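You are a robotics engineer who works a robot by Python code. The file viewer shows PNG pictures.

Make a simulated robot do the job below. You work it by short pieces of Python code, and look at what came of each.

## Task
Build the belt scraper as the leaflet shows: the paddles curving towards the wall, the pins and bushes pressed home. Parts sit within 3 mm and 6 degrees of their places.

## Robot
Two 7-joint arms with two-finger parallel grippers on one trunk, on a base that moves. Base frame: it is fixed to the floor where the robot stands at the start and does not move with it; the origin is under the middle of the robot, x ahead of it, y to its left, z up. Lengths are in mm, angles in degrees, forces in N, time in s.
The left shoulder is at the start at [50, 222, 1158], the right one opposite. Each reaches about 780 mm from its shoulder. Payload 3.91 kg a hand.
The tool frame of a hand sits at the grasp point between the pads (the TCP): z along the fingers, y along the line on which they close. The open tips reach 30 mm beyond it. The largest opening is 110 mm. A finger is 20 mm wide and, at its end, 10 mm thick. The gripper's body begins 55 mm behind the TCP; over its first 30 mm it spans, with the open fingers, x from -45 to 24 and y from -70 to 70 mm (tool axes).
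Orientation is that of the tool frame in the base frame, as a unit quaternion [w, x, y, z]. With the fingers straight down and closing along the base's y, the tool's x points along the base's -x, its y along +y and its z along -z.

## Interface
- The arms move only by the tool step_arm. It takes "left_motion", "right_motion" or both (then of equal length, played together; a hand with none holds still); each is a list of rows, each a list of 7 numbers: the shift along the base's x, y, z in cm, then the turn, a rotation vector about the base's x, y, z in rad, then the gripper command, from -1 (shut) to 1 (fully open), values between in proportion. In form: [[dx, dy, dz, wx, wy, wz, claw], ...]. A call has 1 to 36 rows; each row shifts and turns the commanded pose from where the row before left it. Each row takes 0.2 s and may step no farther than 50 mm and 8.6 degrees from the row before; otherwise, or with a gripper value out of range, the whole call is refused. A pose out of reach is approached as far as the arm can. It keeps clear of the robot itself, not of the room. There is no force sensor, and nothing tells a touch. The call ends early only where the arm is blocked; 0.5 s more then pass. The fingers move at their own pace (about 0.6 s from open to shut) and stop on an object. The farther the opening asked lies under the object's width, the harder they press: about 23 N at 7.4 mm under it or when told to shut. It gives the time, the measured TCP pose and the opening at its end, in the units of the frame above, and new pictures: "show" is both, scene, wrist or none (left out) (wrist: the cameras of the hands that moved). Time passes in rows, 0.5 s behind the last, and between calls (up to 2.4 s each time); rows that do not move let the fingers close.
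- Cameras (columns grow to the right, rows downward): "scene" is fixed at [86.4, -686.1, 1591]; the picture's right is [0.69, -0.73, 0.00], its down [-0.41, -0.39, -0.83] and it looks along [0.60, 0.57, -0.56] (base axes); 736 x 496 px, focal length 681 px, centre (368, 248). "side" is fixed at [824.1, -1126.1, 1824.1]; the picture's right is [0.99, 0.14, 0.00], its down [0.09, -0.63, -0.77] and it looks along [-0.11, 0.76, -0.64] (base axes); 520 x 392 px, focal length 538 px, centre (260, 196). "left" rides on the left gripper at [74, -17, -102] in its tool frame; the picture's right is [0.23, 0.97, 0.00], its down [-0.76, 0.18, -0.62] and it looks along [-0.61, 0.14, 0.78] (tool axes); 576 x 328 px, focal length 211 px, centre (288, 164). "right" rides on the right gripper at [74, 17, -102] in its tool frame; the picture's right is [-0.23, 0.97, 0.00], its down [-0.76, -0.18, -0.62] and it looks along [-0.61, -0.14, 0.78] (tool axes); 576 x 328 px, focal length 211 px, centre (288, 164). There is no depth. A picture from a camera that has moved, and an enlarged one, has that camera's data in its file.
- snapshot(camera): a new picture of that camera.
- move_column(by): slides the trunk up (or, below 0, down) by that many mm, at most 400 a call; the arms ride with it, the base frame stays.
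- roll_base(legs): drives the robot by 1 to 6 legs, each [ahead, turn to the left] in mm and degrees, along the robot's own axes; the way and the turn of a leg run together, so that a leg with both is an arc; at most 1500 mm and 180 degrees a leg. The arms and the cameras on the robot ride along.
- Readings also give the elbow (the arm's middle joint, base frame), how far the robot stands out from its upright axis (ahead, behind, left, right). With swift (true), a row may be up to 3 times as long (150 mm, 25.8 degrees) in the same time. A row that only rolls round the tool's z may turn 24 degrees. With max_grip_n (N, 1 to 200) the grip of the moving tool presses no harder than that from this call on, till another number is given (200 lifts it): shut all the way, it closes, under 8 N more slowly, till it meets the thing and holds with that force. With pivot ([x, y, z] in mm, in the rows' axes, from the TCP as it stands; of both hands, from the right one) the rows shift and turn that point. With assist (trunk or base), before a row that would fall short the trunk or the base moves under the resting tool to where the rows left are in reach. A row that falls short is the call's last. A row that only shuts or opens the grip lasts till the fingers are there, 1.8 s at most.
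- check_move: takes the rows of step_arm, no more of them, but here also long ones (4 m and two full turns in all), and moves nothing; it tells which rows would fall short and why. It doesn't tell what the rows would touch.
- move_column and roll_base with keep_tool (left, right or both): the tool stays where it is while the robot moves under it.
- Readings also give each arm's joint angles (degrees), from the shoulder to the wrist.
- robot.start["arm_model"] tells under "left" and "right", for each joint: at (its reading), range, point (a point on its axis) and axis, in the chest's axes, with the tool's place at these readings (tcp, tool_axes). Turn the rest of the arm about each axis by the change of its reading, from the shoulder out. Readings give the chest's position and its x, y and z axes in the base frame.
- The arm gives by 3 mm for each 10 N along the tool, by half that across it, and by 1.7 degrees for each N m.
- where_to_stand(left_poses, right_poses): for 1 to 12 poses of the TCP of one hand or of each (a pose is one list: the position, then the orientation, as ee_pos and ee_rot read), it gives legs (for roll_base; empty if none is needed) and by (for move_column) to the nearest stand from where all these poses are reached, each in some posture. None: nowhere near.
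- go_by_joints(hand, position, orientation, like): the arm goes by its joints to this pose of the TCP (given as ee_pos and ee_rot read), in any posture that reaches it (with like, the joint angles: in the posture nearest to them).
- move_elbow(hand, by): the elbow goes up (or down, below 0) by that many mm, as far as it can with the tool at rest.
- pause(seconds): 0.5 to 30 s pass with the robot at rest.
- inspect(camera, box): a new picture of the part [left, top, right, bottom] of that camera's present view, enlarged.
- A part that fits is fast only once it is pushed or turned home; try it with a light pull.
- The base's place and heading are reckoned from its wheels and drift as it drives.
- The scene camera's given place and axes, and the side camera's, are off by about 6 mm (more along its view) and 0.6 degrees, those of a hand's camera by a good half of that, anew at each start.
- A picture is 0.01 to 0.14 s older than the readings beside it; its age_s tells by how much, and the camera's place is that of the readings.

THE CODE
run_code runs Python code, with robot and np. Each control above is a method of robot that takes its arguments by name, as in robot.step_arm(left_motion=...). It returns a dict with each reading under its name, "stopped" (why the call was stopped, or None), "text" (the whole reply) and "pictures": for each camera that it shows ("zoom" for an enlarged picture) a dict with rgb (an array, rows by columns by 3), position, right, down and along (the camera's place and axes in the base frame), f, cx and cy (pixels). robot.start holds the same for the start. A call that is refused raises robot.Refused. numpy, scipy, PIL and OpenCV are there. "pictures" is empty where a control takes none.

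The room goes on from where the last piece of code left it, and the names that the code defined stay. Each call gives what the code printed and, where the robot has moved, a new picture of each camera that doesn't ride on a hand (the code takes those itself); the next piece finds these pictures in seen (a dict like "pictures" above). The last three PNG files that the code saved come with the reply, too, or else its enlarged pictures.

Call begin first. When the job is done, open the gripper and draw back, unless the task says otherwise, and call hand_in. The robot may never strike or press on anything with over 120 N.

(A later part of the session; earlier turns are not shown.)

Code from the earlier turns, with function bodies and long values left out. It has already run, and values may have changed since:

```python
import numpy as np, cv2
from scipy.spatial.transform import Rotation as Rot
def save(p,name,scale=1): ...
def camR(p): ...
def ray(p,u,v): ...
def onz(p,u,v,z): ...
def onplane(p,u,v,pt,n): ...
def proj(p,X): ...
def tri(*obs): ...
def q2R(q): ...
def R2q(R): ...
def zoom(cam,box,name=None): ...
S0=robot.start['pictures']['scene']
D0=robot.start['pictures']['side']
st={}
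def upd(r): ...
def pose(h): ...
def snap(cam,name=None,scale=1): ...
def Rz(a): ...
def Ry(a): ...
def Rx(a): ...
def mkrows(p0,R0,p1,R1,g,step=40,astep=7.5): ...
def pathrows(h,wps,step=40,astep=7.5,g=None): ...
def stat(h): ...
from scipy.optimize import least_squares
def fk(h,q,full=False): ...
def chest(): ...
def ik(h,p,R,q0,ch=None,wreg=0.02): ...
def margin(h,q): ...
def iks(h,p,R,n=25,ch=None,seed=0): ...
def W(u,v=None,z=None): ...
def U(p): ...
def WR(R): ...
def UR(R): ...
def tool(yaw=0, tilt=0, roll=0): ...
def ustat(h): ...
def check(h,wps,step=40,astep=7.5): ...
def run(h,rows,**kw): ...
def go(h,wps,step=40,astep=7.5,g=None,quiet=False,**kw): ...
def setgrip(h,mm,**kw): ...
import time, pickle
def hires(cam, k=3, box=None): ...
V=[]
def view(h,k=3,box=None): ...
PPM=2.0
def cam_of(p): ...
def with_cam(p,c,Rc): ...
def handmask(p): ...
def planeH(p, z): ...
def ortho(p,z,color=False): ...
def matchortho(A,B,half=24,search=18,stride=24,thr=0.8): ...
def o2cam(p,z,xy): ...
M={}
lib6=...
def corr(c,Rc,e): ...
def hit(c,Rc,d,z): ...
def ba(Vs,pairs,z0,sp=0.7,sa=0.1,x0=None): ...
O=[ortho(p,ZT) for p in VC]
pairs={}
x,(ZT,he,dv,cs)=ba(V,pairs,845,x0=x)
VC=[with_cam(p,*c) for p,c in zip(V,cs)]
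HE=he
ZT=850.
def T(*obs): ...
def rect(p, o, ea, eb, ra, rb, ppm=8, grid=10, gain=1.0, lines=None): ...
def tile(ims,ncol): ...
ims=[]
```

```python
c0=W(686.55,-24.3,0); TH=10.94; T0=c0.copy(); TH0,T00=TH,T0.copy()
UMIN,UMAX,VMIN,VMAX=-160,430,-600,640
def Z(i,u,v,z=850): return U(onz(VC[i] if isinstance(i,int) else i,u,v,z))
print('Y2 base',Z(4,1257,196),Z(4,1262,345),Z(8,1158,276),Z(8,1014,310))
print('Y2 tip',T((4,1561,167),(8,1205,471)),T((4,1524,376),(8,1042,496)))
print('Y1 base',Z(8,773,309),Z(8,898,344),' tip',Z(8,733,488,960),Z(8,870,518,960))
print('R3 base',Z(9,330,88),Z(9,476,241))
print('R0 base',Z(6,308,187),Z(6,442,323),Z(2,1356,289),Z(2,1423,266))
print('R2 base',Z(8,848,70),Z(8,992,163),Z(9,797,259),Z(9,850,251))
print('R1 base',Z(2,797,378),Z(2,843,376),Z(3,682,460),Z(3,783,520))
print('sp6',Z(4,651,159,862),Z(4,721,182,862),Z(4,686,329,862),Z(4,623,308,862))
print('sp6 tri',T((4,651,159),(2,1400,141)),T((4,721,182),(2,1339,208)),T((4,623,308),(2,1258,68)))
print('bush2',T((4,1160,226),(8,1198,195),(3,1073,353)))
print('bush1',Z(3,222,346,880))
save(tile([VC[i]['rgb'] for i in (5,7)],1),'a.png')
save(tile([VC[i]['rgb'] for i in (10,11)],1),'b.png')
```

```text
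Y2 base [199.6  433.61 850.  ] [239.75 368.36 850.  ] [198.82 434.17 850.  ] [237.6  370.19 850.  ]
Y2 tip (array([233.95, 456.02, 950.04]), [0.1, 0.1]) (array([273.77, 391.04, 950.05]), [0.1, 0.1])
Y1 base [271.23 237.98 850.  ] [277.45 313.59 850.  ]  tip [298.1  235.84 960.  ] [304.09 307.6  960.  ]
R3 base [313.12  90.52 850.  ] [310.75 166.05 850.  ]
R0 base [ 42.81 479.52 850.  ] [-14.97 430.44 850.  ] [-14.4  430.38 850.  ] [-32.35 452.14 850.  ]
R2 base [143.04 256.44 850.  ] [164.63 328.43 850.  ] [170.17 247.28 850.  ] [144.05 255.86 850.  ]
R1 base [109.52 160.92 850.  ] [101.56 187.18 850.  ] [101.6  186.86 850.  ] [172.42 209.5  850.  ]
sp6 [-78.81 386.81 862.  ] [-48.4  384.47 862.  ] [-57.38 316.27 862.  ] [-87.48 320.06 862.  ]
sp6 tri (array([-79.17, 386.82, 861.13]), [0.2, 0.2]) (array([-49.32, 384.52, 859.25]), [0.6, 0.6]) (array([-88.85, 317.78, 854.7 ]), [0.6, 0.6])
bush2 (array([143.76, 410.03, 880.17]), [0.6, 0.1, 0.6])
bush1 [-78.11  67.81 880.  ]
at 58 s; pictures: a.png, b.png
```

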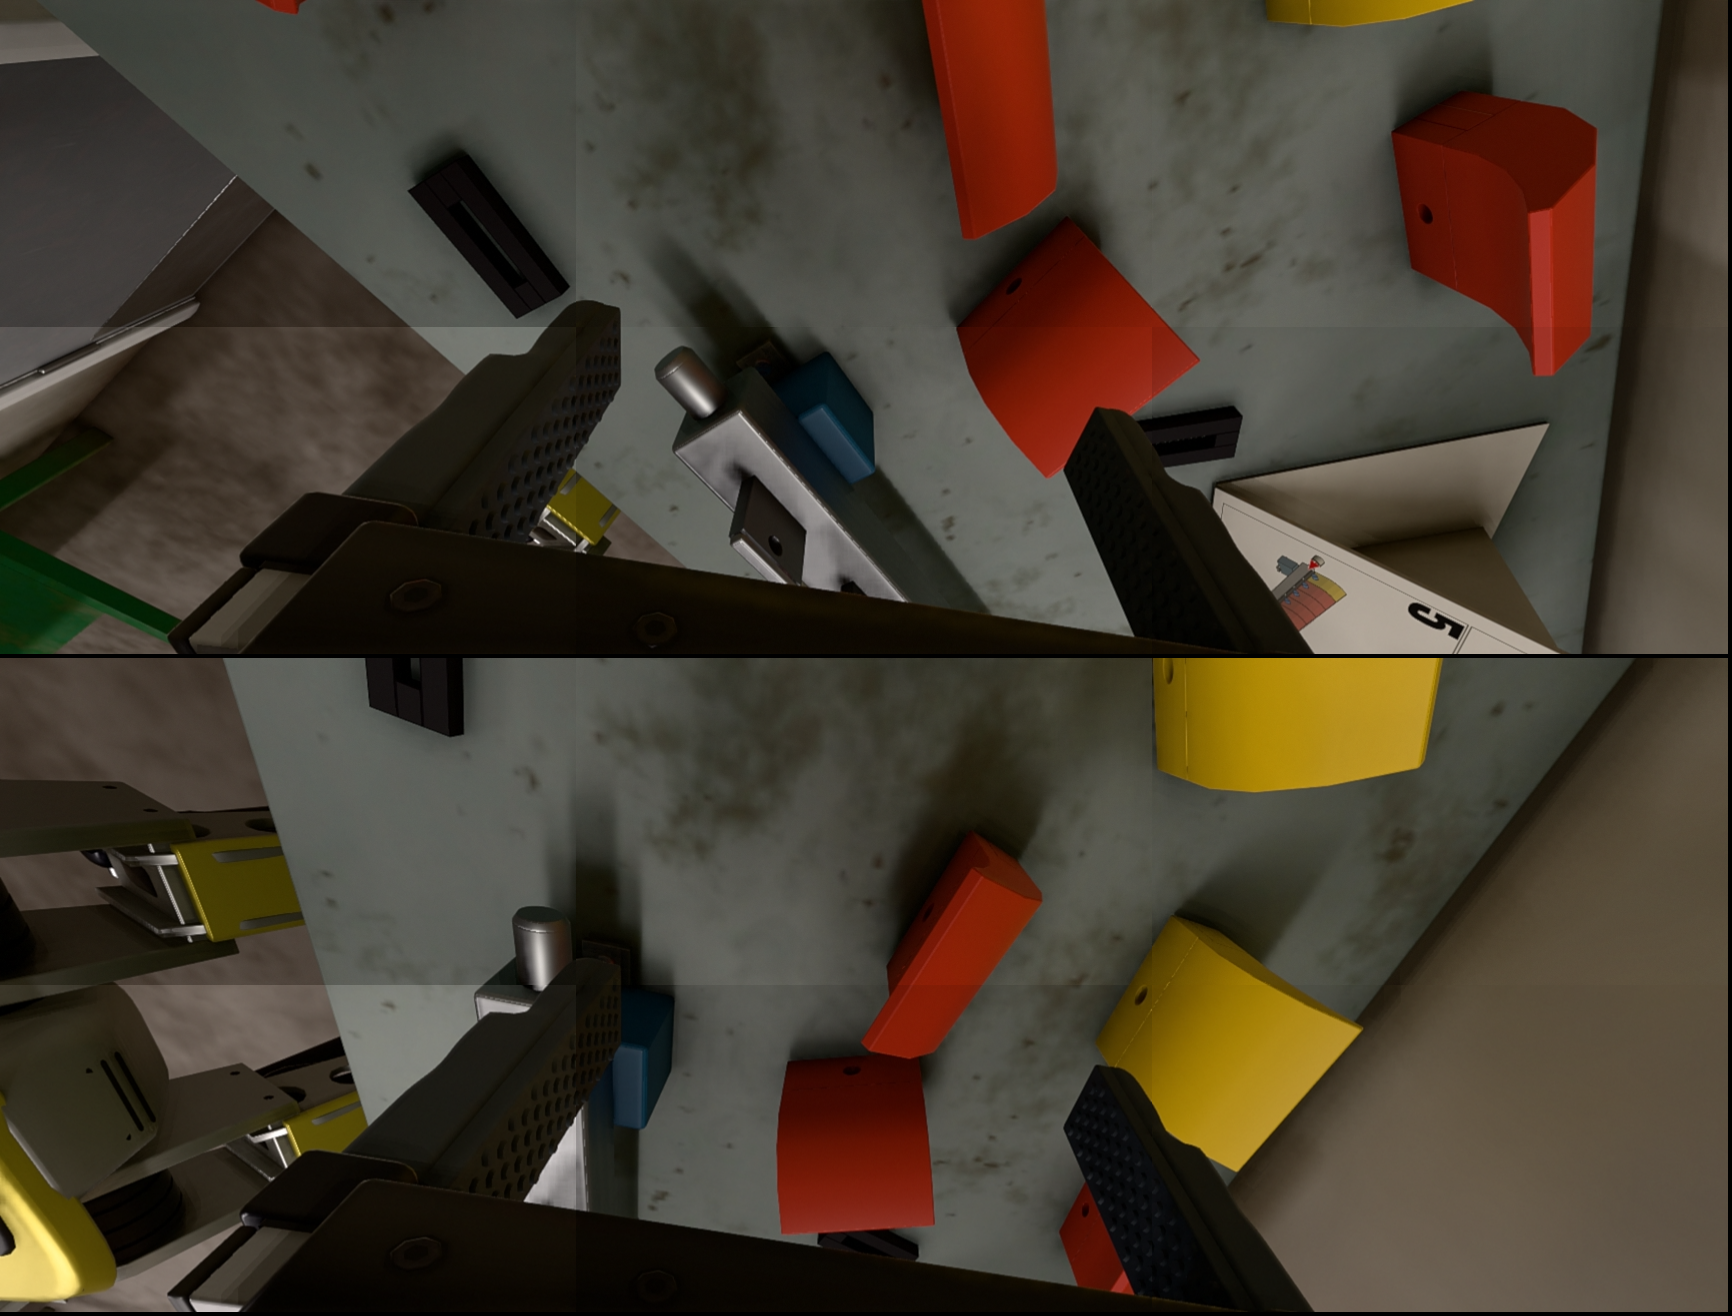

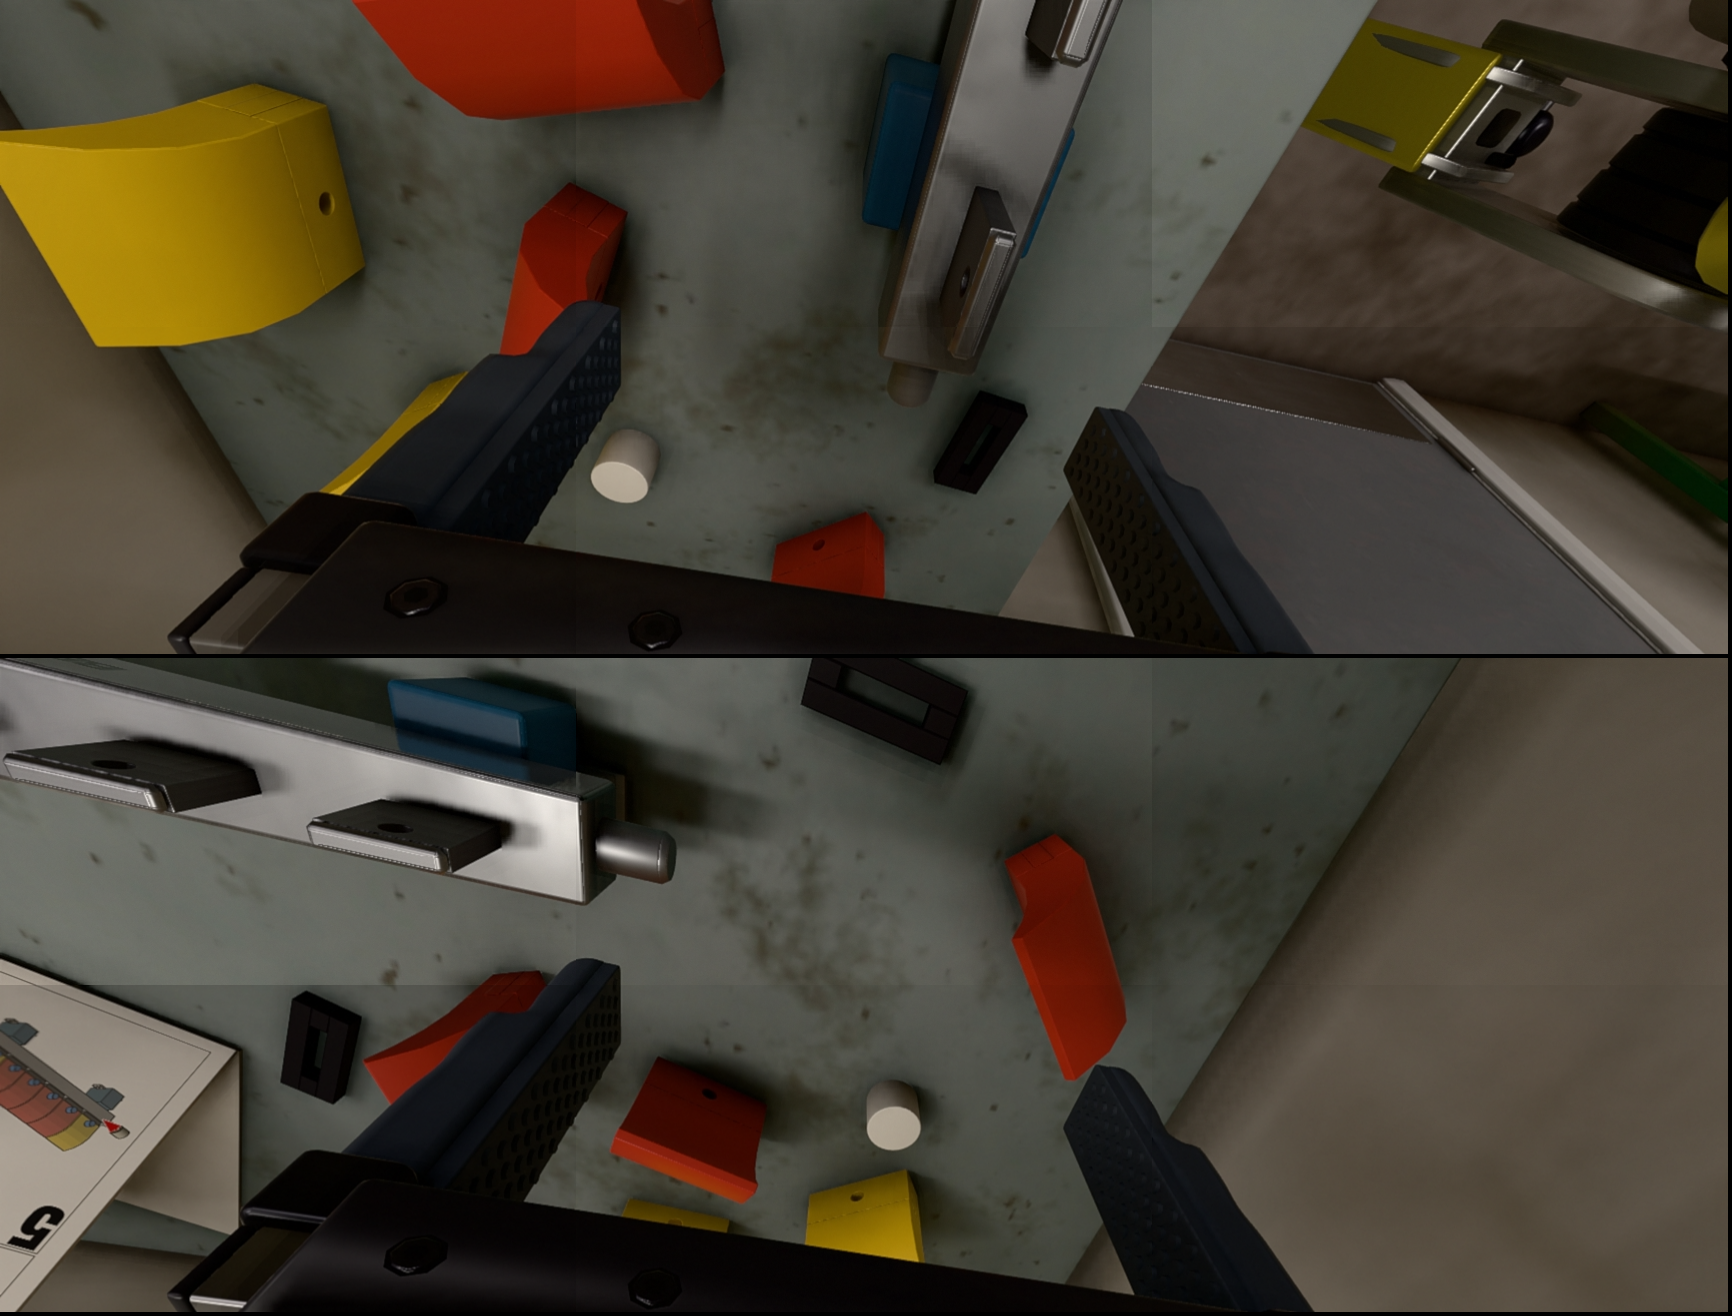

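```python
def unit(a): a=np.array(a,float); return a/np.linalg.norm(a)
def padframe(A,B,convex_side):
    pass
ims=[]
# Y1: convex-side base edge A-B, curls to +u
A=np.array([271.23,237.98,850]);B=np.array([277.45,313.59,850]); w=unit(B-A); n=np.array([w[1],-w[0],0])
ims.append(rect(VC[10],A+14*n,n,(0,0,1),(-25,40),(-5,110),ppm=7,gain=1.3))
# R3: concave-side base edge, curls to -u
A=np.array([313.12,90.52,850]);B=np.array([310.75,166.05,850]); w=unit(B-A); n=-np.array([w[1],-w[0],0])
ims.append(rect(VC[5],B-14*n,n,(0,0,1),(-25,40),(-5,110),ppm=7,gain=1.3))
A=np.array([-14.7,430.4,850]);B=np.array([42.81,479.52,850]); w=unit(B-A); n=np.array([w[1],-w[0],0])
ims.append(rect(VC[2],A-14*n,n,(0,0,1),(-25,40),(-5,110),ppm=7,gain=1.3))
save(tile(ims,3),'a.png')
A=np.array([199.2,433.9,850]);B=np.array([238.7,369.3,850]); w=unit(B-A)
ims=[rect(VC[8],(A+B)/2,w,(0,0,1),(-45,45),(-5,50),gain=1.2)]
A=np.array([-14.7,430.4,850]);B=np.array([42.81,479.52,850]); w=unit(B-A)
ims.append(rect(VC[6],(A+B)/2,w,(0,0,1),(-45,45),(-5,50),gain=1.2))
save(tile(ims,2),'b.png')
ims=[rect(VC[i],(-68,352,860),(0,-1,0),(1,0,0),(-45,45),(-25,25),gain=2.2) for i in (4,0,2,5)]
save(tile(ims,2),'c.png')
```

```text
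at 58 s; pictures: a.png, b.png, c.png
```

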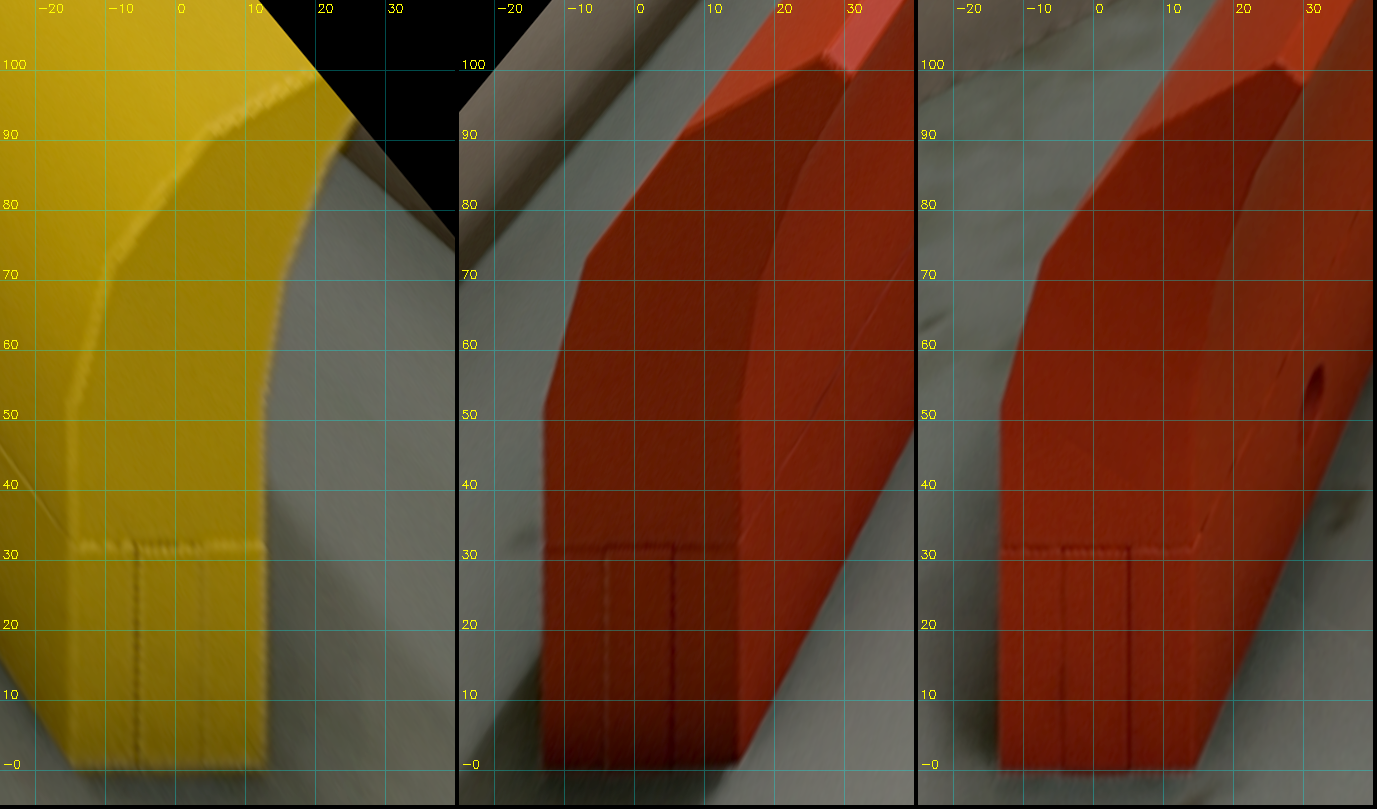

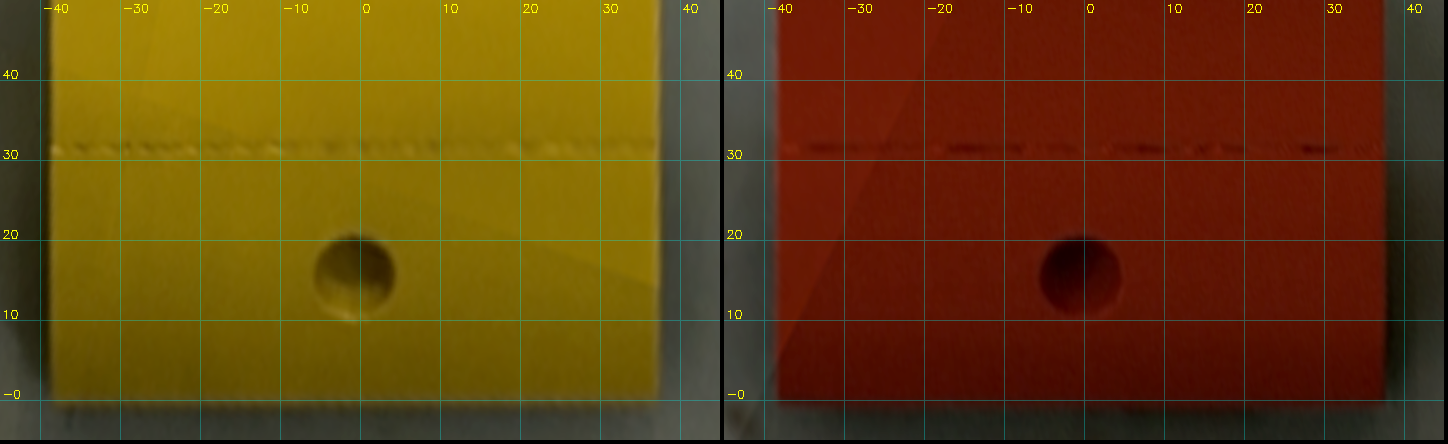

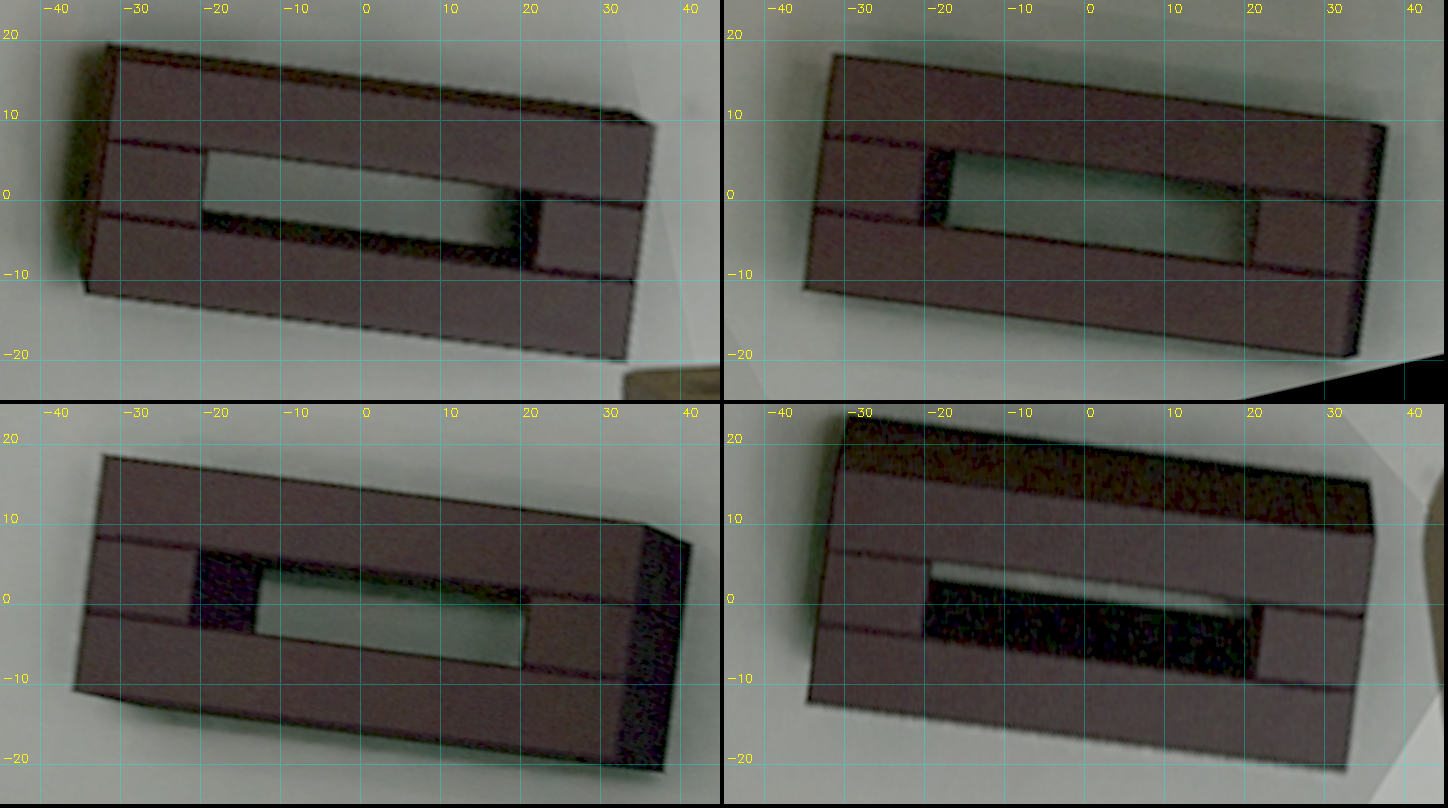

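```python
def vline(*obs):
    A=np.zeros((2,2));b=np.zeros(2)
    for i,u,v in obs:
        o,d=ray(VC[i] if isinstance(i,int) else i,u,v); d=unit(d[:2]); M=np.eye(2)-np.outer(d,d); A+=M;b+=M@o[:2]
    x=np.linalg.solve(A,b); return U([x[0],x[1],0])[:2]
print('cab front edge',vline((12,0,241),(1,0,361)),vline((12,150,162),(1,295,235)))
print('cab back edge',vline((12,285,650),(1,305,650)),vline((12,420,432),(1,470,463)))
print('table corners',Z(12,21,18),Z(1,222,122),Z(0,1604,12),Z(3,1487,507),Z(6,194,463))
print('back edge',Z(5,1660,5),Z(5,1584,650))
print('left wall corner',vline((3,1600,535),(3,1720,625),(S0,178,110)))
print('leaflet',Z(12,739,363),Z(1,685,370),Z(6,1422,78),Z(5,1548,423),Z(5,1213,485))
print('fixed cams',U(onz(S0,566,304,850)),U(onz(D0,388,300,850)))
for k,(a,b) in {'sp1':((481,380),(278,289)),'sp2':((555,400),(291,326)),'sp3':((595,333),(370,325)),'sp4':((611,281),(438,316)),'sp5':((308,234),(329,168))}.items(): print(k,U(onz(S0,*a,860)),U(onz(D0,*b,860)))
print('leaf top left',U(tri((S0,390,96),(D0,402,109))[0]))
save(tile([VC[i]['rgb'] for i in (16,17)],1),'a.png')
zoom('side',[300,100,520,392],'b.png')
```

```text
cab front edge [  -33.42 -1165.12] [  -37.97 -1116.02]
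cab back edge [  362.97 -1076.54] [  518.68 -1331.53]
table corners [-148.74 -596.24  850.  ] [-148.46 -597.23  850.  ] [-148.5   597.59  850.  ] [408.02 597.81 850.  ] [-146.4   598.12  850.  ]
back edge [407.7  157.77 850.  ] [ 410.23 -344.25  850.  ]
left wall corner [380.01 609.25]
leaflet [  62.29 -398.37  850.  ] [  61.8  -399.29  850.  ] [194.03   0.43 850.  ] [376.47 -60.7  850.  ] [192.48   0.16 850.  ]
fixed cams [ 220.6  -462.98  850.  ] [ 244.54 -448.68  850.  ]
sp1 [ -32.5  -418.37  860.  ] [  -6.57 -411.4   860.  ]
sp2 [ -12.14 -524.49  860.  ] [  13.58 -517.02  860.  ]
sp3 [ 161.   -529.48  860.  ] [ 185.69 -523.26  860.  ]
sp4 [ 313.13 -511.72  860.  ] [ 341.03 -507.01  860.  ]
sp5 [148.54  33.01 860.  ] [182.52  50.31 860.  ]
leaf top left [ 341.41  -31.47 1098.65]
at 58 s; pictures: a.png, b.png
```

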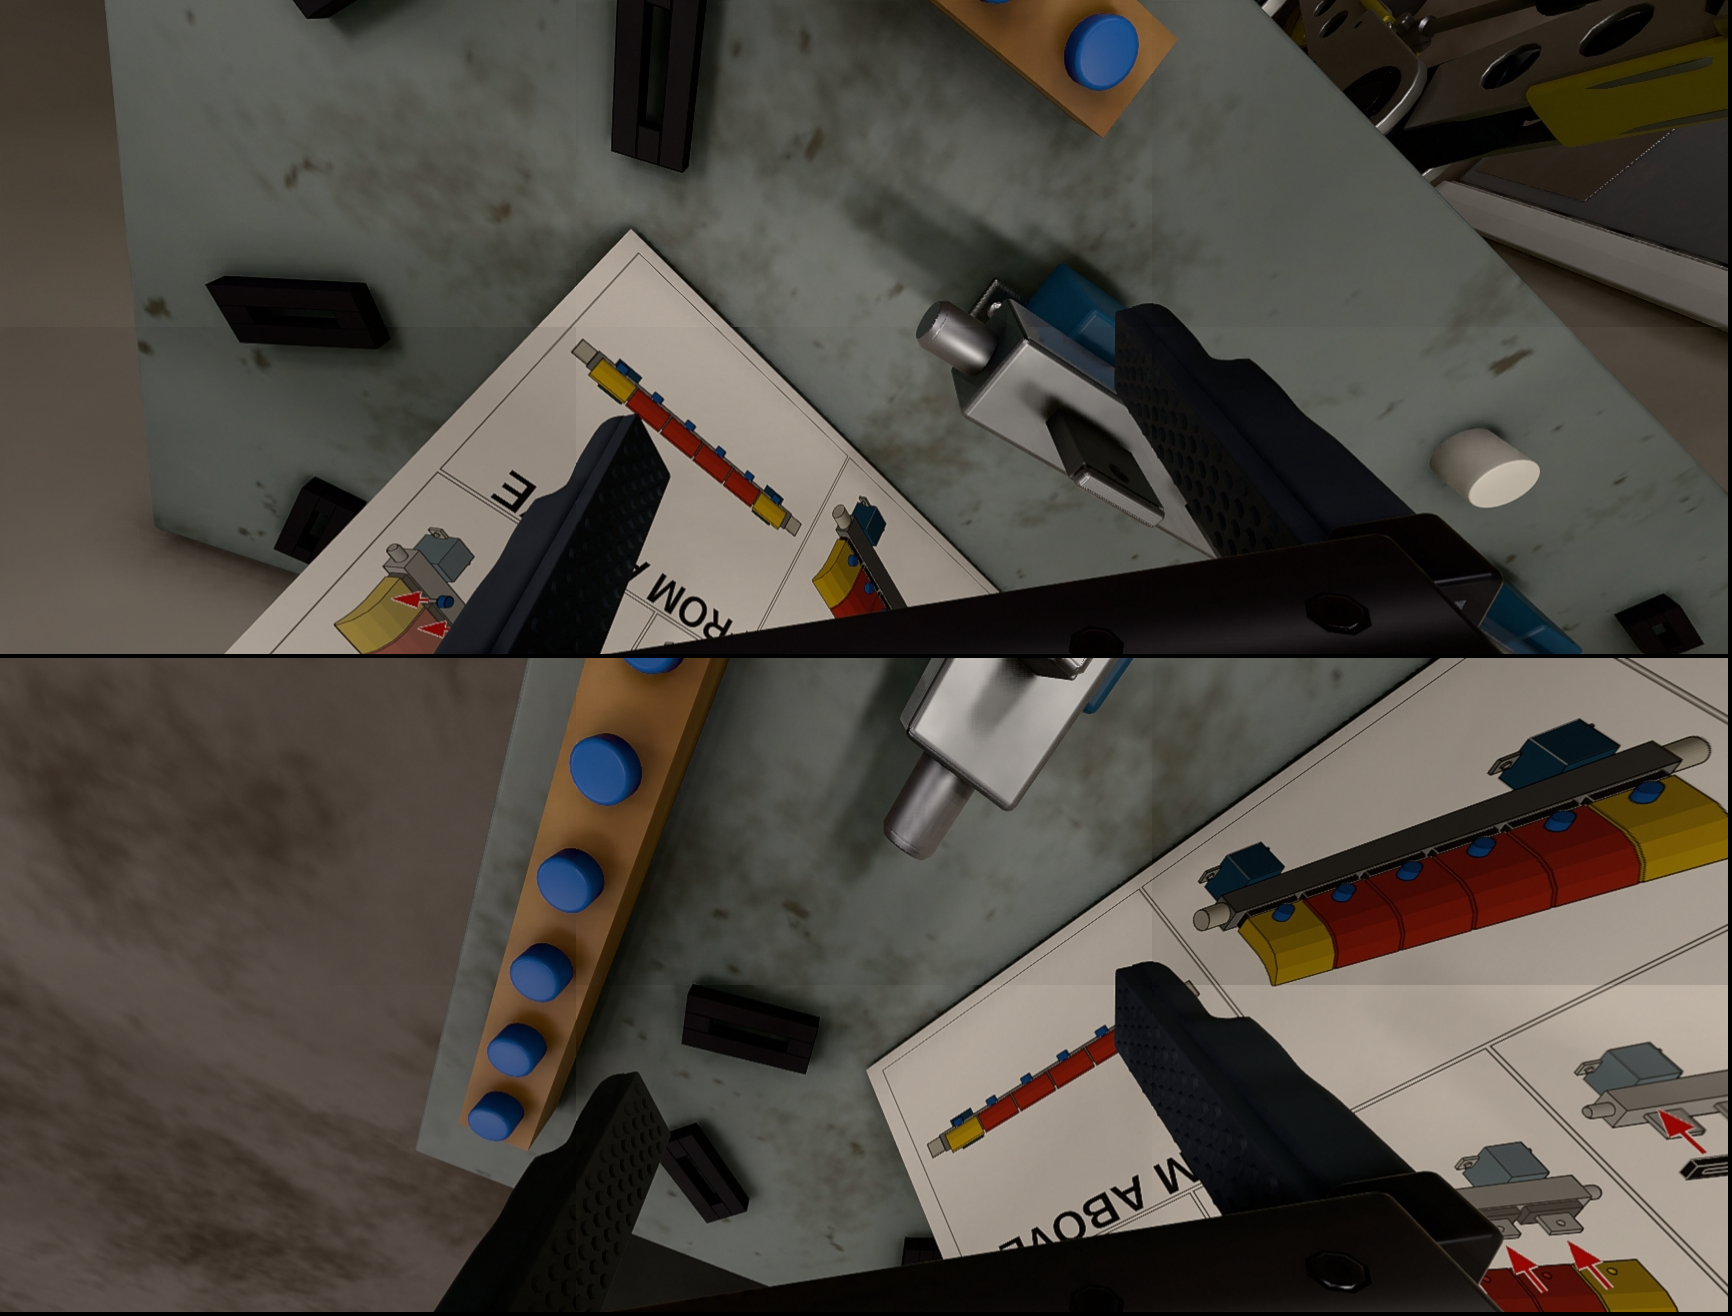

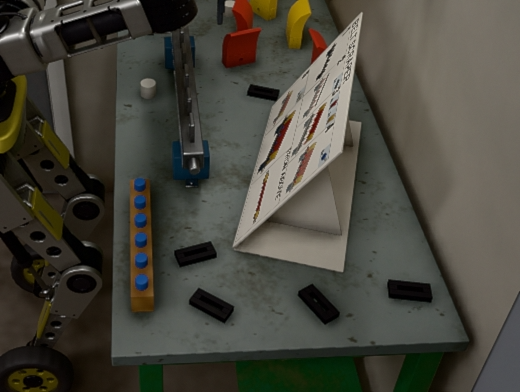

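```python
lib7 = r'''
from scipy.spatial import ConvexHull
def totable(p,c=None,Rc=None):
    if c is None:
        c,Rc=cam_of(p)
        if p.get('cam') in HE: c,Rc=corr(c,Rc,HE[p['cam']])
    return with_cam(p,U(c),UR(Rc))
def planeH(p,z):
    c,Rc=cam_of(p); K=np.array([[p['f'],0,p['cx']-0.5],[0,p['f'],p['cy']-0.5],[0,0,1]])
    return K@Rc.T@np.c_[[0,-1/PPM,0],[-1/PPM,0,0],np.array([UMAX,VMAX,z])-c]
def box(lo,hi): return np.array([[x,y,z] for x in(lo[0],hi[0]) for y in(lo[1],hi[1]) for z in(lo[2],hi[2])],float)
def T4(p,R): M=np.eye(4); M[:3,:3]=R; M[:3,3]=p; return M
def ap(M,X): return np.asarray(X,float)@M[:3,:3].T+M[:3,3]
inv=np.linalg.inv
MOUNT={}
def tcp_of(p):
    c,Rc=cam_of(p); return T4(c,Rc)@inv(MOUNT[p['cam']])
def fingers(w,m=1.0):
    out=[]
    for s in(1,-1):
        out.append(np.array([[x*(10+m),s*y,z] for x in(-1,1) for y,z in((w/2-m,30+m),(w/2+10+m,30+m),(w/2+17+m,0),(w/2+20+m,-55),(w/2-m,-55))]))
        out.append(box((-15,s*(w/2-2),-70),(15,s*(w/2+30),-42)))
    out.append(box((-45,-72,-90),(26,72,-53)))
    return out
def fillpolys(m,p,polys,val=0):
    c,Rc=cam_of(p)
    for P in polys:
        Q=(P-c)@Rc
        if (Q[:,2]<3).all(): continue
        if (Q[:,2]<3).any():
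            A=Q[Q[:,2]>=3];B=Q[Q[:,2]<3]
            Q=np.vstack([A]+[a+(b-a)*(a[2]-3)/(a[2]-b[2]) for a in A for b in B])
        uv=np.clip(Q[:,:2]/Q[:,2:]*p['f']+[p['cx'],p['cy']],-3e4,3e4)
        cv2.fillConvexPoly(m,cv2.convexHull(uv.astype(np.int32)),val)
BEAM=[box((-20,-250,910),(20,250,950)),box((-10,-280,920),(10,280,940))]+[box((-4,v-20,950),(4,v+20,990)) for v in(-200,-120,-40,40,120,200)]
FEET=[box((-38,s*180-45,850),(38,s*180+45,912)) for s in(1,-1)]
def handpolys(p,m=1.0): 
    M=tcp_of(p); return [ap(M,P) for P in fingers(p.get('w',110),m)]
def handmask(p):
    m=np.ones(p['rgb'].shape[:2],np.uint8)
    if p.get('cam') in MOUNT: fillpolys(m,p,handpolys(p,2.0))
    fillpolys(m,p,BEAM+FEET+p.get('occ',[]))
    return m
def ortho(p,z=850.,color=False):
    Hm=planeH(p,z); size=(int((VMAX-VMIN)*PPM),int((UMAX-UMIN)*PPM))
    rgb=p['rgb']; c,_=cam_of(p)
    s=p['f']/(c[2]-z)/PPM
    if s>1.6: rgb=cv2.GaussianBlur(rgb,(0,0),0.35*s)
    im=cv2.warpPerspective(rgb,Hm,size,flags=cv2.INTER_LINEAR|cv2.WARP_INVERSE_MAP)
    m=cv2.warpPerspective(handmask(p),Hm,size,flags=cv2.INTER_NEAREST|cv2.WARP_INVERSE_MAP)
    xx=np.arange(size[0])[None];yy=np.arange(size[1])[:,None]
    m=m*((Hm[2,0]*xx+Hm[2,1]*yy+Hm[2,2])>20)
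    if color: return im*m[...,None]
    vv=VMAX-xx/PPM;uu=UMAX-yy/PPM
    m=m*(np.sqrt((vv-c[1])**2+(uu-c[0])**2)<1.8*(c[2]-z))*(np.abs(vv)<594)*((uu>-145)&(uu<404))
    f=cv2.GaussianBlur(im.astype(np.float32),(0,0),1.5)+1
    r,g,b=f[...,0],f[...,1],f[...,2]
    tab=(g>20)&(r/g<1.07)&(r/g>0.8)&(b/g>0.55)&(b/g<1.06)
    m=cv2.erode((m*tab).astype(np.uint8),np.ones((5,5),np.uint8))
    L=np.log(im.astype(np.float32).mean(2)+3); mf=m.astype(np.float32)
    hp=cv2.GaussianBlur(L*mf,(0,0),1.3)/(cv2.GaussianBlur(mf,(0,0),1.3)+1e-4)-cv2.GaussianBlur(L*mf,(0,0),7)/(cv2.GaussianBlur(mf,(0,0),7)+1e-4)
    return (hp*mf).astype(np.float32),cv2.erode(m,np.ones((3,3),np.uint8))
def makemap(views):
    Os=[ortho(p) for p in views]
    A=np.stack([np.where(m>0,a,np.nan) for a,m in Os]); n=np.sum(~np.isnan(A),0)
    import warnings
    with warnings.catch_warnings():
        warnings.simplefilter('ignore'); med=np.nanmedian(A,0)
    return np.nan_to_num(med).astype(np.float32),(n>=1).astype(np.uint8)
def localise(p,search=12,sp=3.,sa=0.3,verbose=True):
    c0,R0=cam_of(p); q=p
    for it,s in enumerate((search,5)):
        m=matchortho(ortho(q),MAP,half=20,search=s,stride=14 if s<20 else 28,thr=0.75)
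        if len(m)<8:
            if verbose: print('localise: too few',len(m))
            q=dict(p); q['loc']=0; return q
        d=o2cam(q,850.,m[:,:2]); X=np.c_[UMAX-m[:,3]/PPM,VMAX-m[:,2]/PPM]
        def cam(e): return c0+e[:3],Rot.from_rotvec(np.radians(e[3:])).as_matrix()@R0
        def f(e,sc):
            r=(hit(*cam(e),d,850.)-X).ravel()/sc
            return np.r_[np.sign(r)*np.sqrt(np.log1p(r*r))*0.6,e/[sp,sp,min(sp,2.),min(sa,.15),min(sa,.15),sa]]
        if it==0:
            e=np.r_[np.median(X-hit(c0,R0,d,850.),0),0,0,0,0]; e=least_squares(f,e,args=(1.5,)).x
        S=least_squares(f,e,args=(0.25,)); e=S.x
        q=with_cam(p,*cam(e))
    r=np.abs(hit(*cam(e),d,850.)-X); sd=np.sqrt(np.diag(inv(S.jac.T@S.jac)))
    if verbose: print('loc n=%d res %.2f shift'%(len(m),np.median(r)),e,'sd',sd[:3])
    q['loc']=len(m); q['dloc']=e; return q
VT=[]
def look(h,k=3,box=None,occ=None,search=12,name=None,sp=3.,sa=0.3,loc=True):
    upd(robot.pause(seconds=0.5)); p=hires(h,k,box); p['w']=st[h+'_grip_width']
    p['raw']=cam_of(p); p['tu']=T4(U(p['tp']),UR(p['tR']))
    p=totable(p)
    if occ is not None: p['occ']=occ(p) if callable(occ) else occ
    if loc: p=localise(p,search,sp,sa)
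    VT.append(p)
    if name: save(p,name)
    return p
'''
open('lib7.py','w').write(lib7); exec(lib7)
for h,s in (('left',-1),('right',1)):
    Rs=Rot.from_matrix([p['tR'].T@camR(p).T for p in V if p['cam']==h]).mean().as_matrix()
    ps=np.mean([p['tR'].T@(p['position']-p['tp']) for p in V if p['cam']==h],0); print(h,ps)
    ps=(ps+np.array([73.8,17*s,-101.6]))/2
    MOUNT[h]=T4(*corr(ps,Rs,HE[h]))
V0=[totable(p,*cam_of(p)) for p in VC]
t=time.time(); MAP=makemap(V0); print(time.time()-t)
save(np.clip(128+MAP[0]*1200,0,255).astype(np.uint8)*MAP[1],'a.png',0.7)
t=time.time()
for i in (2,15,18):
    q=localise(totable(V[i])); print(q['position']-V0[i]['position'],time.time()-t)
m=handmask(V0[2]); save(np.where(m[...,None]>0,V0[2]['rgb'],V0[2]['rgb']//2+np.array([0,0,60],np.uint8)),'b.png')
```

```text
left [  73.92  -17.   -101.18]
right [  72.78   17.38 -100.93]
9.020636796951294
loc n=717 res 0.05 shift [-0.7  -0.53 -0.24  0.02 -0.05  0.01] sd [0.08 0.07 0.06]
[-0.04  0.03  0.  ] 1.1922314167022705
loc n=439 res 0.04 shift [-0.06  0.59 -0.65 -0.06 -0.06  0.01] sd [0.25 0.19 0.12]
[-0.16  0.    0.03] 2.1106436252593994
loc n=313 res 0.05 shift [ 0.61  0.3  -0.3  -0.04  0.04  0.03] sd [0.38 0.21 0.2 ]
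[ 0.32  0.22 -0.12] 2.8552863597869873
at 58 s; pictures: a.png, b.png
```

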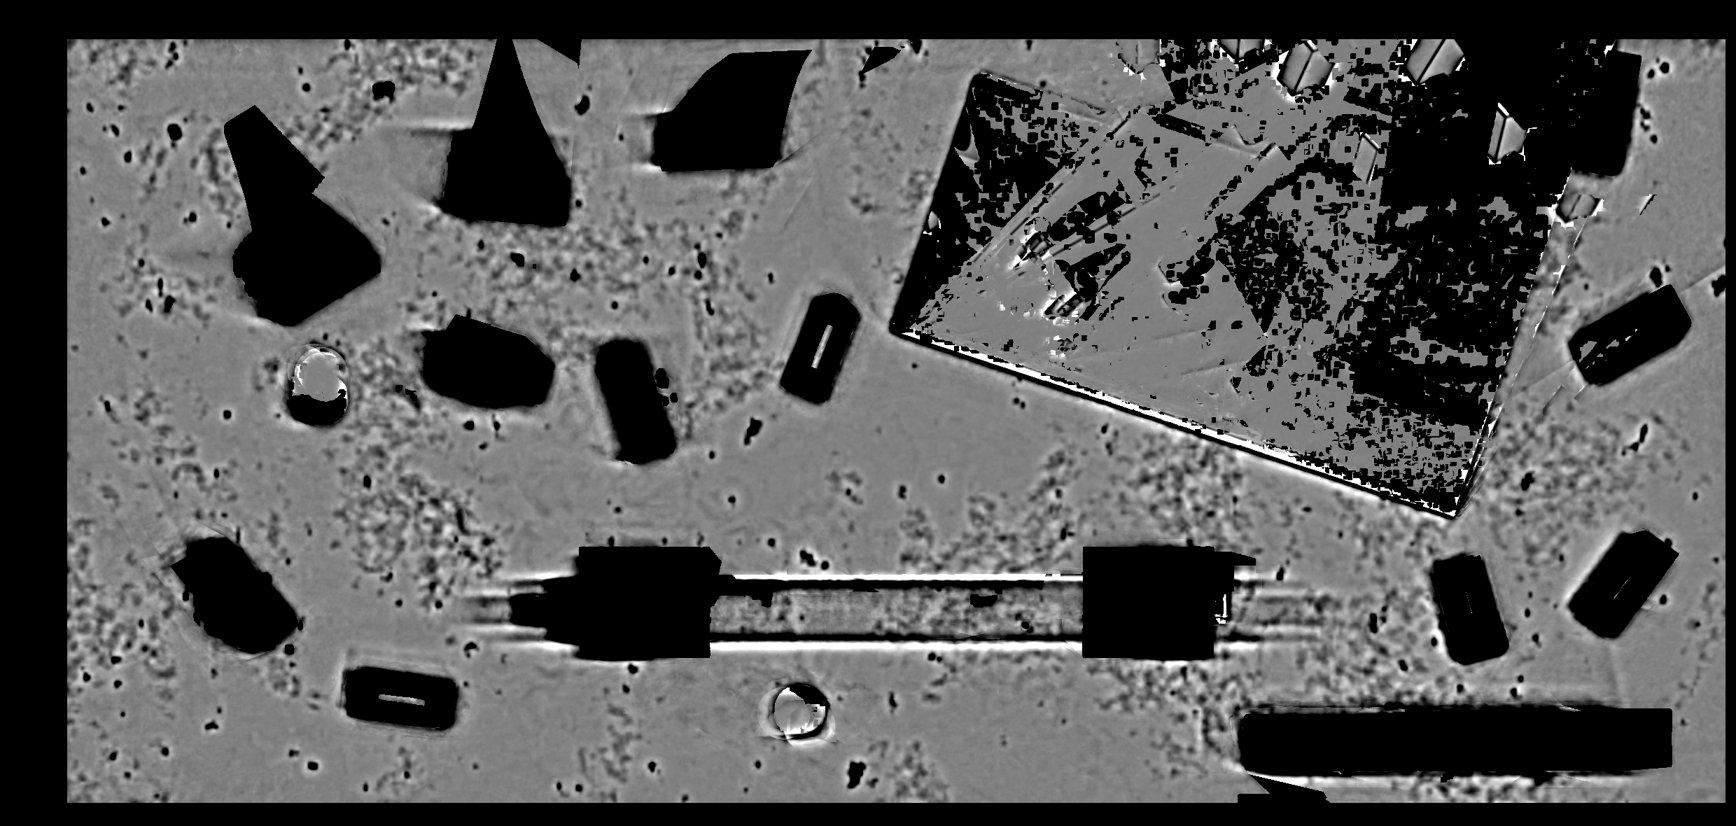

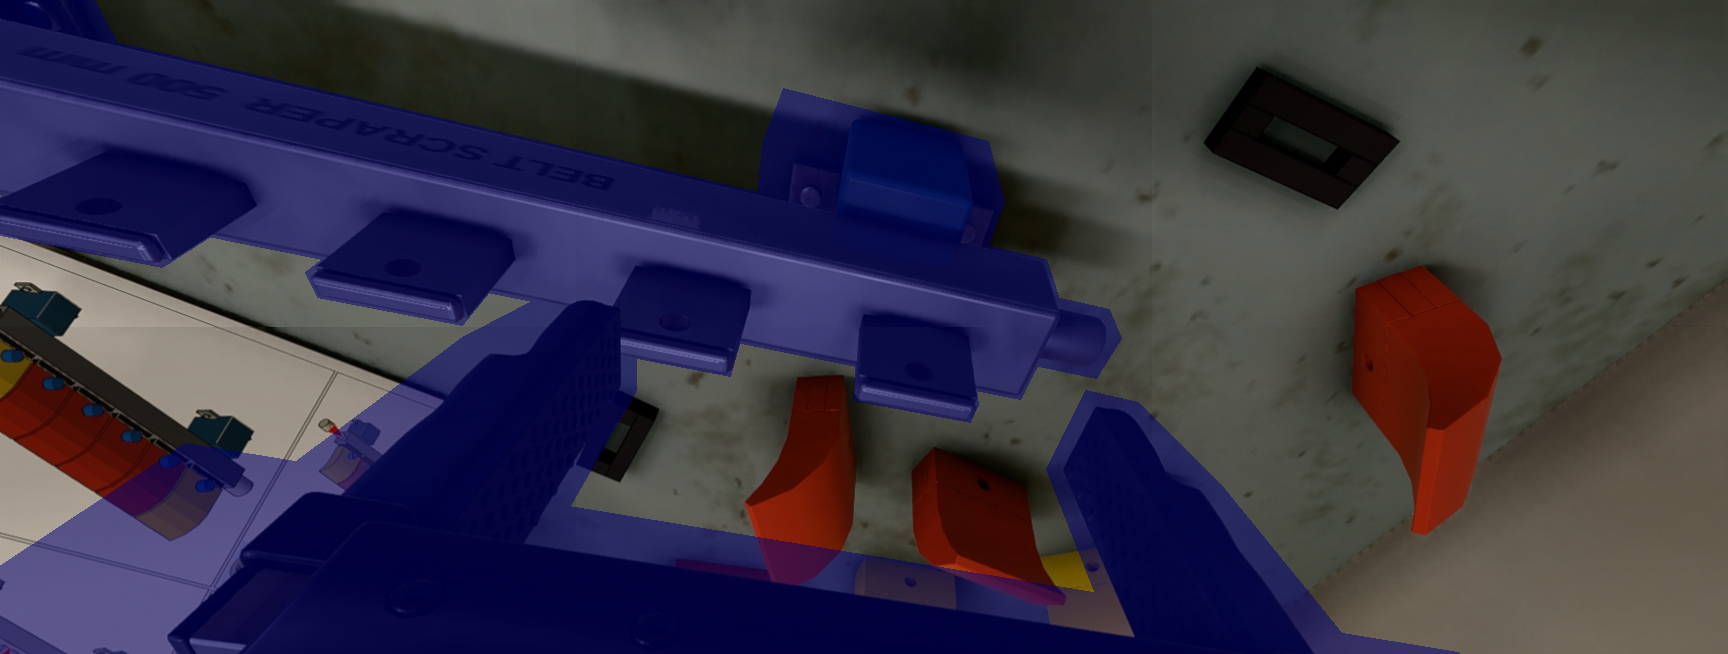

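```python
lib8 = r'''
from scipy.ndimage import map_coordinates
LEAF=[np.array([[55,-402,850],[190,8,850],[382,-56,850],[245,-467,850],[345,-25,1105],[205,-455,1105],[360,-40,1105],[225,-460,1105]],float)]
FEET=FEET[:2]+LEAF
def prism(prof,lo,hi,axes,sharp=25,caps=True):
    # prof: CCW or CW polygon in the first two of axes; edges as (A,B,n1,n2,sharp)
    prof=np.array(prof,float); n=len(prof); E=[]
    ar=np.sum(prof[:,0]*np.roll(prof[:,1],-1)-prof[:,1]*np.roll(prof[:,0],-1))
    def P(a,b,c):
        x=np.zeros(3); x[axes[0]]=a;x[axes[1]]=b;x[axes[2]]=c; return x
    N=[]
    for i in range(n):
        d=prof[(i+1)%n]-prof[i]; d=d/np.linalg.norm(d)*np.sign(ar); N.append(P(d[1],-d[0],0))
    for i in range(n):
        a,b=prof[i],prof[(i+1)%n]
        if caps:
            E.append((P(*a,lo),P(*b,lo),N[i],P(0,0,-1),True)); E.append((P(*a,hi),P(*b,hi),N[i],P(0,0,1),True))
        E.append((P(*a,lo),P(*a,hi),N[i],N[i-1],N[i]@N[i-1]<np.cos(np.radians(sharp))))
    return E,np.array([P(*a,c) for a in prof for c in(lo,hi)])
def rectp(a,b): return [(-a/2,-b/2),(a/2,-b/2),(a/2,b/2),(-a/2,b/2)]
def circ(r,n=48): return [(r*np.cos(t),r*np.sin(t)) for t in np.arange(n)*2*np.pi/n]
def m_spacer(Wd=29.5,Ln=67.5,H=12.,sw=9.5,sl=41.5):
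    E,_=prism(rectp(Wd,Ln),0,H,(0,1,2)); E2,_=prism(rectp(sw,sl),0,H,(0,1,2))
    E2=[(a,b,np.array([0,0,1.]),np.array([0,0,1.]),True) for a,b,_,_,_ in E2 if a[2]==b[2]]
    S=[box((-Wd/2,-Ln/2,0),(-sw/2,Ln/2,H)),box((sw/2,-Ln/2,0),(Wd/2,Ln/2,H)),box((-Wd/2,-Ln/2,0),(Wd/2,-sl/2,H)),box((-Wd/2,sl/2,0),(Wd/2,Ln/2,H))]
    return dict(E=E+E2,S=S)
PROF=[(-14,0),(-14,52),(-8,73),(5,90),(25,101),(29,98),(21.5,85),(16.5,70),(14,52),(14,0)]
def m_paddle(prof=None,Wd=76.):
    prof=PROF if prof is None else prof
    E,_=prism(prof,-Wd/2,Wd/2,(0,2,1),sharp=50)
    S=[np.array([[prof[k][0],y,prof[k][1]] for k in(i,i+1,8-i,9-i) for y in(-Wd/2,Wd/2)],float) for i in range(4)]
    return dict(E=E,S=S)
def m_cyl(r,lo,hi):
    E,P=prism(circ(r),lo,hi,(0,1,2)); return dict(E=E,S=[P])
def hulls(polys): return [ConvexHull(P).equations for P in polys]
def hidden(c,X,Hs,eps=0.25):
    D=X-c; out=np.zeros(len(X),bool)
    for H in Hs:
        num=-(H[:,:3]@c+H[:,3]+eps); den=D@H[:,:3].T
        with np.errstate(divide='ignore',invalid='ignore'): t=num[None]/den
        t0=np.max(np.where(den<0,t,0),1); t1=np.min(np.where(den>0,t,1),1)
        out|=(np.maximum(t0,0)<np.minimum(t1,1))
    return out
def samples(p,model,M,occ=(),ds=1.5,silonly=False,hand=True,hm=0.7):
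    c,_=cam_of(p); co=ap(inv(M),c); X=[];D=[];I=[]
    for k,(a,b,n1,n2,sh) in enumerate(model['E']):
        f1=(co-a)@n1>0; f2=(co-a)@n2>0
        if not((f1!=f2) or (sh and f1 and not silonly)): continue
        L=np.linalg.norm(b-a); n=max(1,int(L/ds)); t=(np.arange(n)+.5)/n
        if L>8: t=t[(t*L>1.5)&((1-t)*L>1.5)]
        X+=list(a+t[:,None]*(b-a)); D+=[(b-a)/L]*len(t); I+=[k]*len(t)
    X=np.array(X);D=np.array(D); Xw=ap(M,X)
    O=list(occ)+(handpolys(p,hm) if hand and p.get('cam') in MOUNT else [])
    ok=~hidden(co,X,hulls(model['S']))
    if O: ok&=~hidden(c,Xw,hulls(O),0.)
    uv=proj(p,Xw); H,Wd=p['rgb'].shape[:2]
    ok&=(uv[:,0]>4)&(uv[:,0]<Wd-4)&(uv[:,1]>4)&(uv[:,1]<H-4)&((Xw-c)@np.array(p['along'])>10)
    return X[ok],D[ok],np.array(I)[ok]
def feat(p):
    if 'F' not in p: p['F']=cv2.GaussianBlur(np.sqrt(p['rgb'].astype(np.float32)+4),(0,0),0.8)
    return p['F']
def findedges(p,Xw,Dw,r,minq=0.12):
    uv=proj(p,Xw); t=proj(p,Xw+Dw*0.1)-uv; t/=np.linalg.norm(t,axis=1)[:,None]+1e-12; n=np.c_[-t[:,1],t[:,0]]
    s=np.arange(-r-1,r+1.01,0.5); F=feat(p); G=0
    pts=uv[:,None,None]+s[None,:,None,None]*n[:,None,None]+np.array([-2,-1,0,1,2.])[None,None,:,None]*t[:,None,None]-0.5
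    prof=np.stack([map_coordinates(F[...,k],[pts[...,1],pts[...,0]],order=1,mode='nearest').mean(2) for k in range(3)],-1)
    G=np.linalg.norm(prof[:,2:]-prof[:,:-2],axis=2); s=s[1:-1]
    j=np.argmax((G*np.exp(-0.5*(s/(r*0.9))**2))[:,1:-1],1)+1; ii=np.arange(len(j))
    for _ in range(2):
        j=np.clip(j+(G[ii,j+1]>G[ii,j])*1-(G[ii,j-1]>G[ii,j])*1,1,G.shape[1]-2)
    g0,gm,gp=G[ii,j],G[ii,j-1],G[ii,j+1]
    off=s[j]+0.5*np.clip(0.5*(gm-gp)/(gm-2*g0+gp-1e-9),-1,1)
    ok=(g0>minq)&(g0>=gm)&(g0>=gp)
    return uv+n*off[:,None],n,np.where(ok,np.minimum(1,g0/0.6),0)
def fit(views,build,x0,sig=None,occ=(),rs=(14,8,4,2.5),silonly=False,verbose=True,hand=True,ds=1.5,hm=0.7):
    # build(x,p) -> (model, 4x4 pose in the table frame)
    x=np.array(x0,float); x0=x.copy(); sig=np.full(len(x),20.) if sig is None else np.array(sig,float)
    for r in rs:
        data=[]
        for p in views:
            model,M=build(x,p); X,D,I=samples(p,model,M,occ(p) if callable(occ) else occ,silonly=silonly,hand=hand,ds=ds,hm=hm)
            if len(X)<3: continue
            e,n,w=findedges(p,ap(M,X),D@M[:3,:3].T,r*max(1,p['f']/900))
            A=np.array([model['E'][k][0] for k in I]);B=np.array([model['E'][k][1] for k in I])
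            t=np.linalg.norm(X-A,axis=1)/np.linalg.norm(B-A,axis=1)
            data.append((p,I,t,e,n,w))
        def f(x,raw=False):
            out=[]
            for p,I,t,e,n,w in data:
                model,M=build(x,p); A=np.array([k[0] for k in model['E']])[I];B=np.array([k[1] for k in model['E']])[I]
                d=np.sum((proj(p,ap(M,A+t[:,None]*(B-A)))-e)*n,1)
                if raw: out.append(d[w>0]); continue
                d=d/max(0.7,r/4); out.append(np.sign(d)*np.sqrt(np.log1p(d*d))*w*0.6)
            return np.concatenate(out) if raw else np.r_[np.concatenate(out),(x-x0)/sig]
        S=least_squares(f,x,max_nfev=15); x=S.x
    d=f(x,True); sd=np.sqrt(np.diag(inv(S.jac.T@S.jac)))
    fit.last=dict(n=len(d),res=float(np.median(np.abs(d))),inl=float(np.mean(np.abs(d)<1.5)),sd=sd)
    if verbose: print('fit',x,'n=%d res %.2f px inl %.2f'%(len(d),fit.last['res'],fit.last['inl']),'sd',sd)
    return x
def flat(x,z=850.): return T4([x[0],x[1],z],Rz(x[2]))
def d6(x): return T4(x[:3],Rot.from_rotvec(np.radians(x[3:6])).as_matrix())
def overlay(p,items,crop=True,margin=40,scale=2,gain=1.4,occ=(),hand=True):
    pts=[]
    for model,M in items:
        X,_,_=samples(p,model,M,occ,ds=1.5,hand=hand); pts.append(proj(p,ap(M,X)) if len(X) else np.zeros((0,2)))
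    allp=np.vstack(pts); H,Wd=p['rgb'].shape[:2]; x0,y0,x1,y1=0,0,Wd,H
    if crop and len(allp):
        x0,y0=np.maximum(allp.min(0)-margin,0).astype(int); x1,y1=np.minimum(allp.max(0)+margin,[Wd,H]).astype(int)
    im=cv2.resize((255*(p['rgb'][y0:y1,x0:x1]/255.)**(1/gain)).astype(np.uint8),None,fx=scale,fy=scale,interpolation=cv2.INTER_CUBIC)
    for k,P in enumerate(pts):
        for u,v in P: cv2.circle(im,(int(((u-x0)*scale-.5)*16),int(((v-y0)*scale-.5)*16)),14,[(0,255,0),(0,255,255),(255,0,255)][k%3],-1,cv2.LINE_AA,4)
    return im
def desc(M):
    return 'p=%s rv=%s'%(np.round(M[:3,3],2).tolist(),np.round(np.degrees(Rot.from_matrix(M[:3,:3]).as_rotvec()),2).tolist())
'''
open('lib8.py','w').write(lib8); exec(lib8)
MAP=makemap(V0)
x=fit([V0[i] for i in (0,2,4,5,9,11)],lambda x,p:(m_spacer(*x[3:]),flat(x)),[-68.5,351.5,-7,29.5,67.5,12,9.5,41.5],occ=BEAM)
SPD=x[3:].copy(); SPM=m_spacer(*SPD)
save(tile([overlay(V0[i],[(SPM,flat(x))],scale=2.5) for i in (0,2,4,5)],2),'a.png')
SP={6:x[:3]}
```

```text
fit [-68.83 350.79  -7.25  29.81  67.44  12.31   9.66  42.03] n=1491 res 0.30 px inl 0.96 sd [0.02 0.04 0.06 0.05 0.08 0.06 0.06 0.16]
at 58 s; pictures: a.png
```

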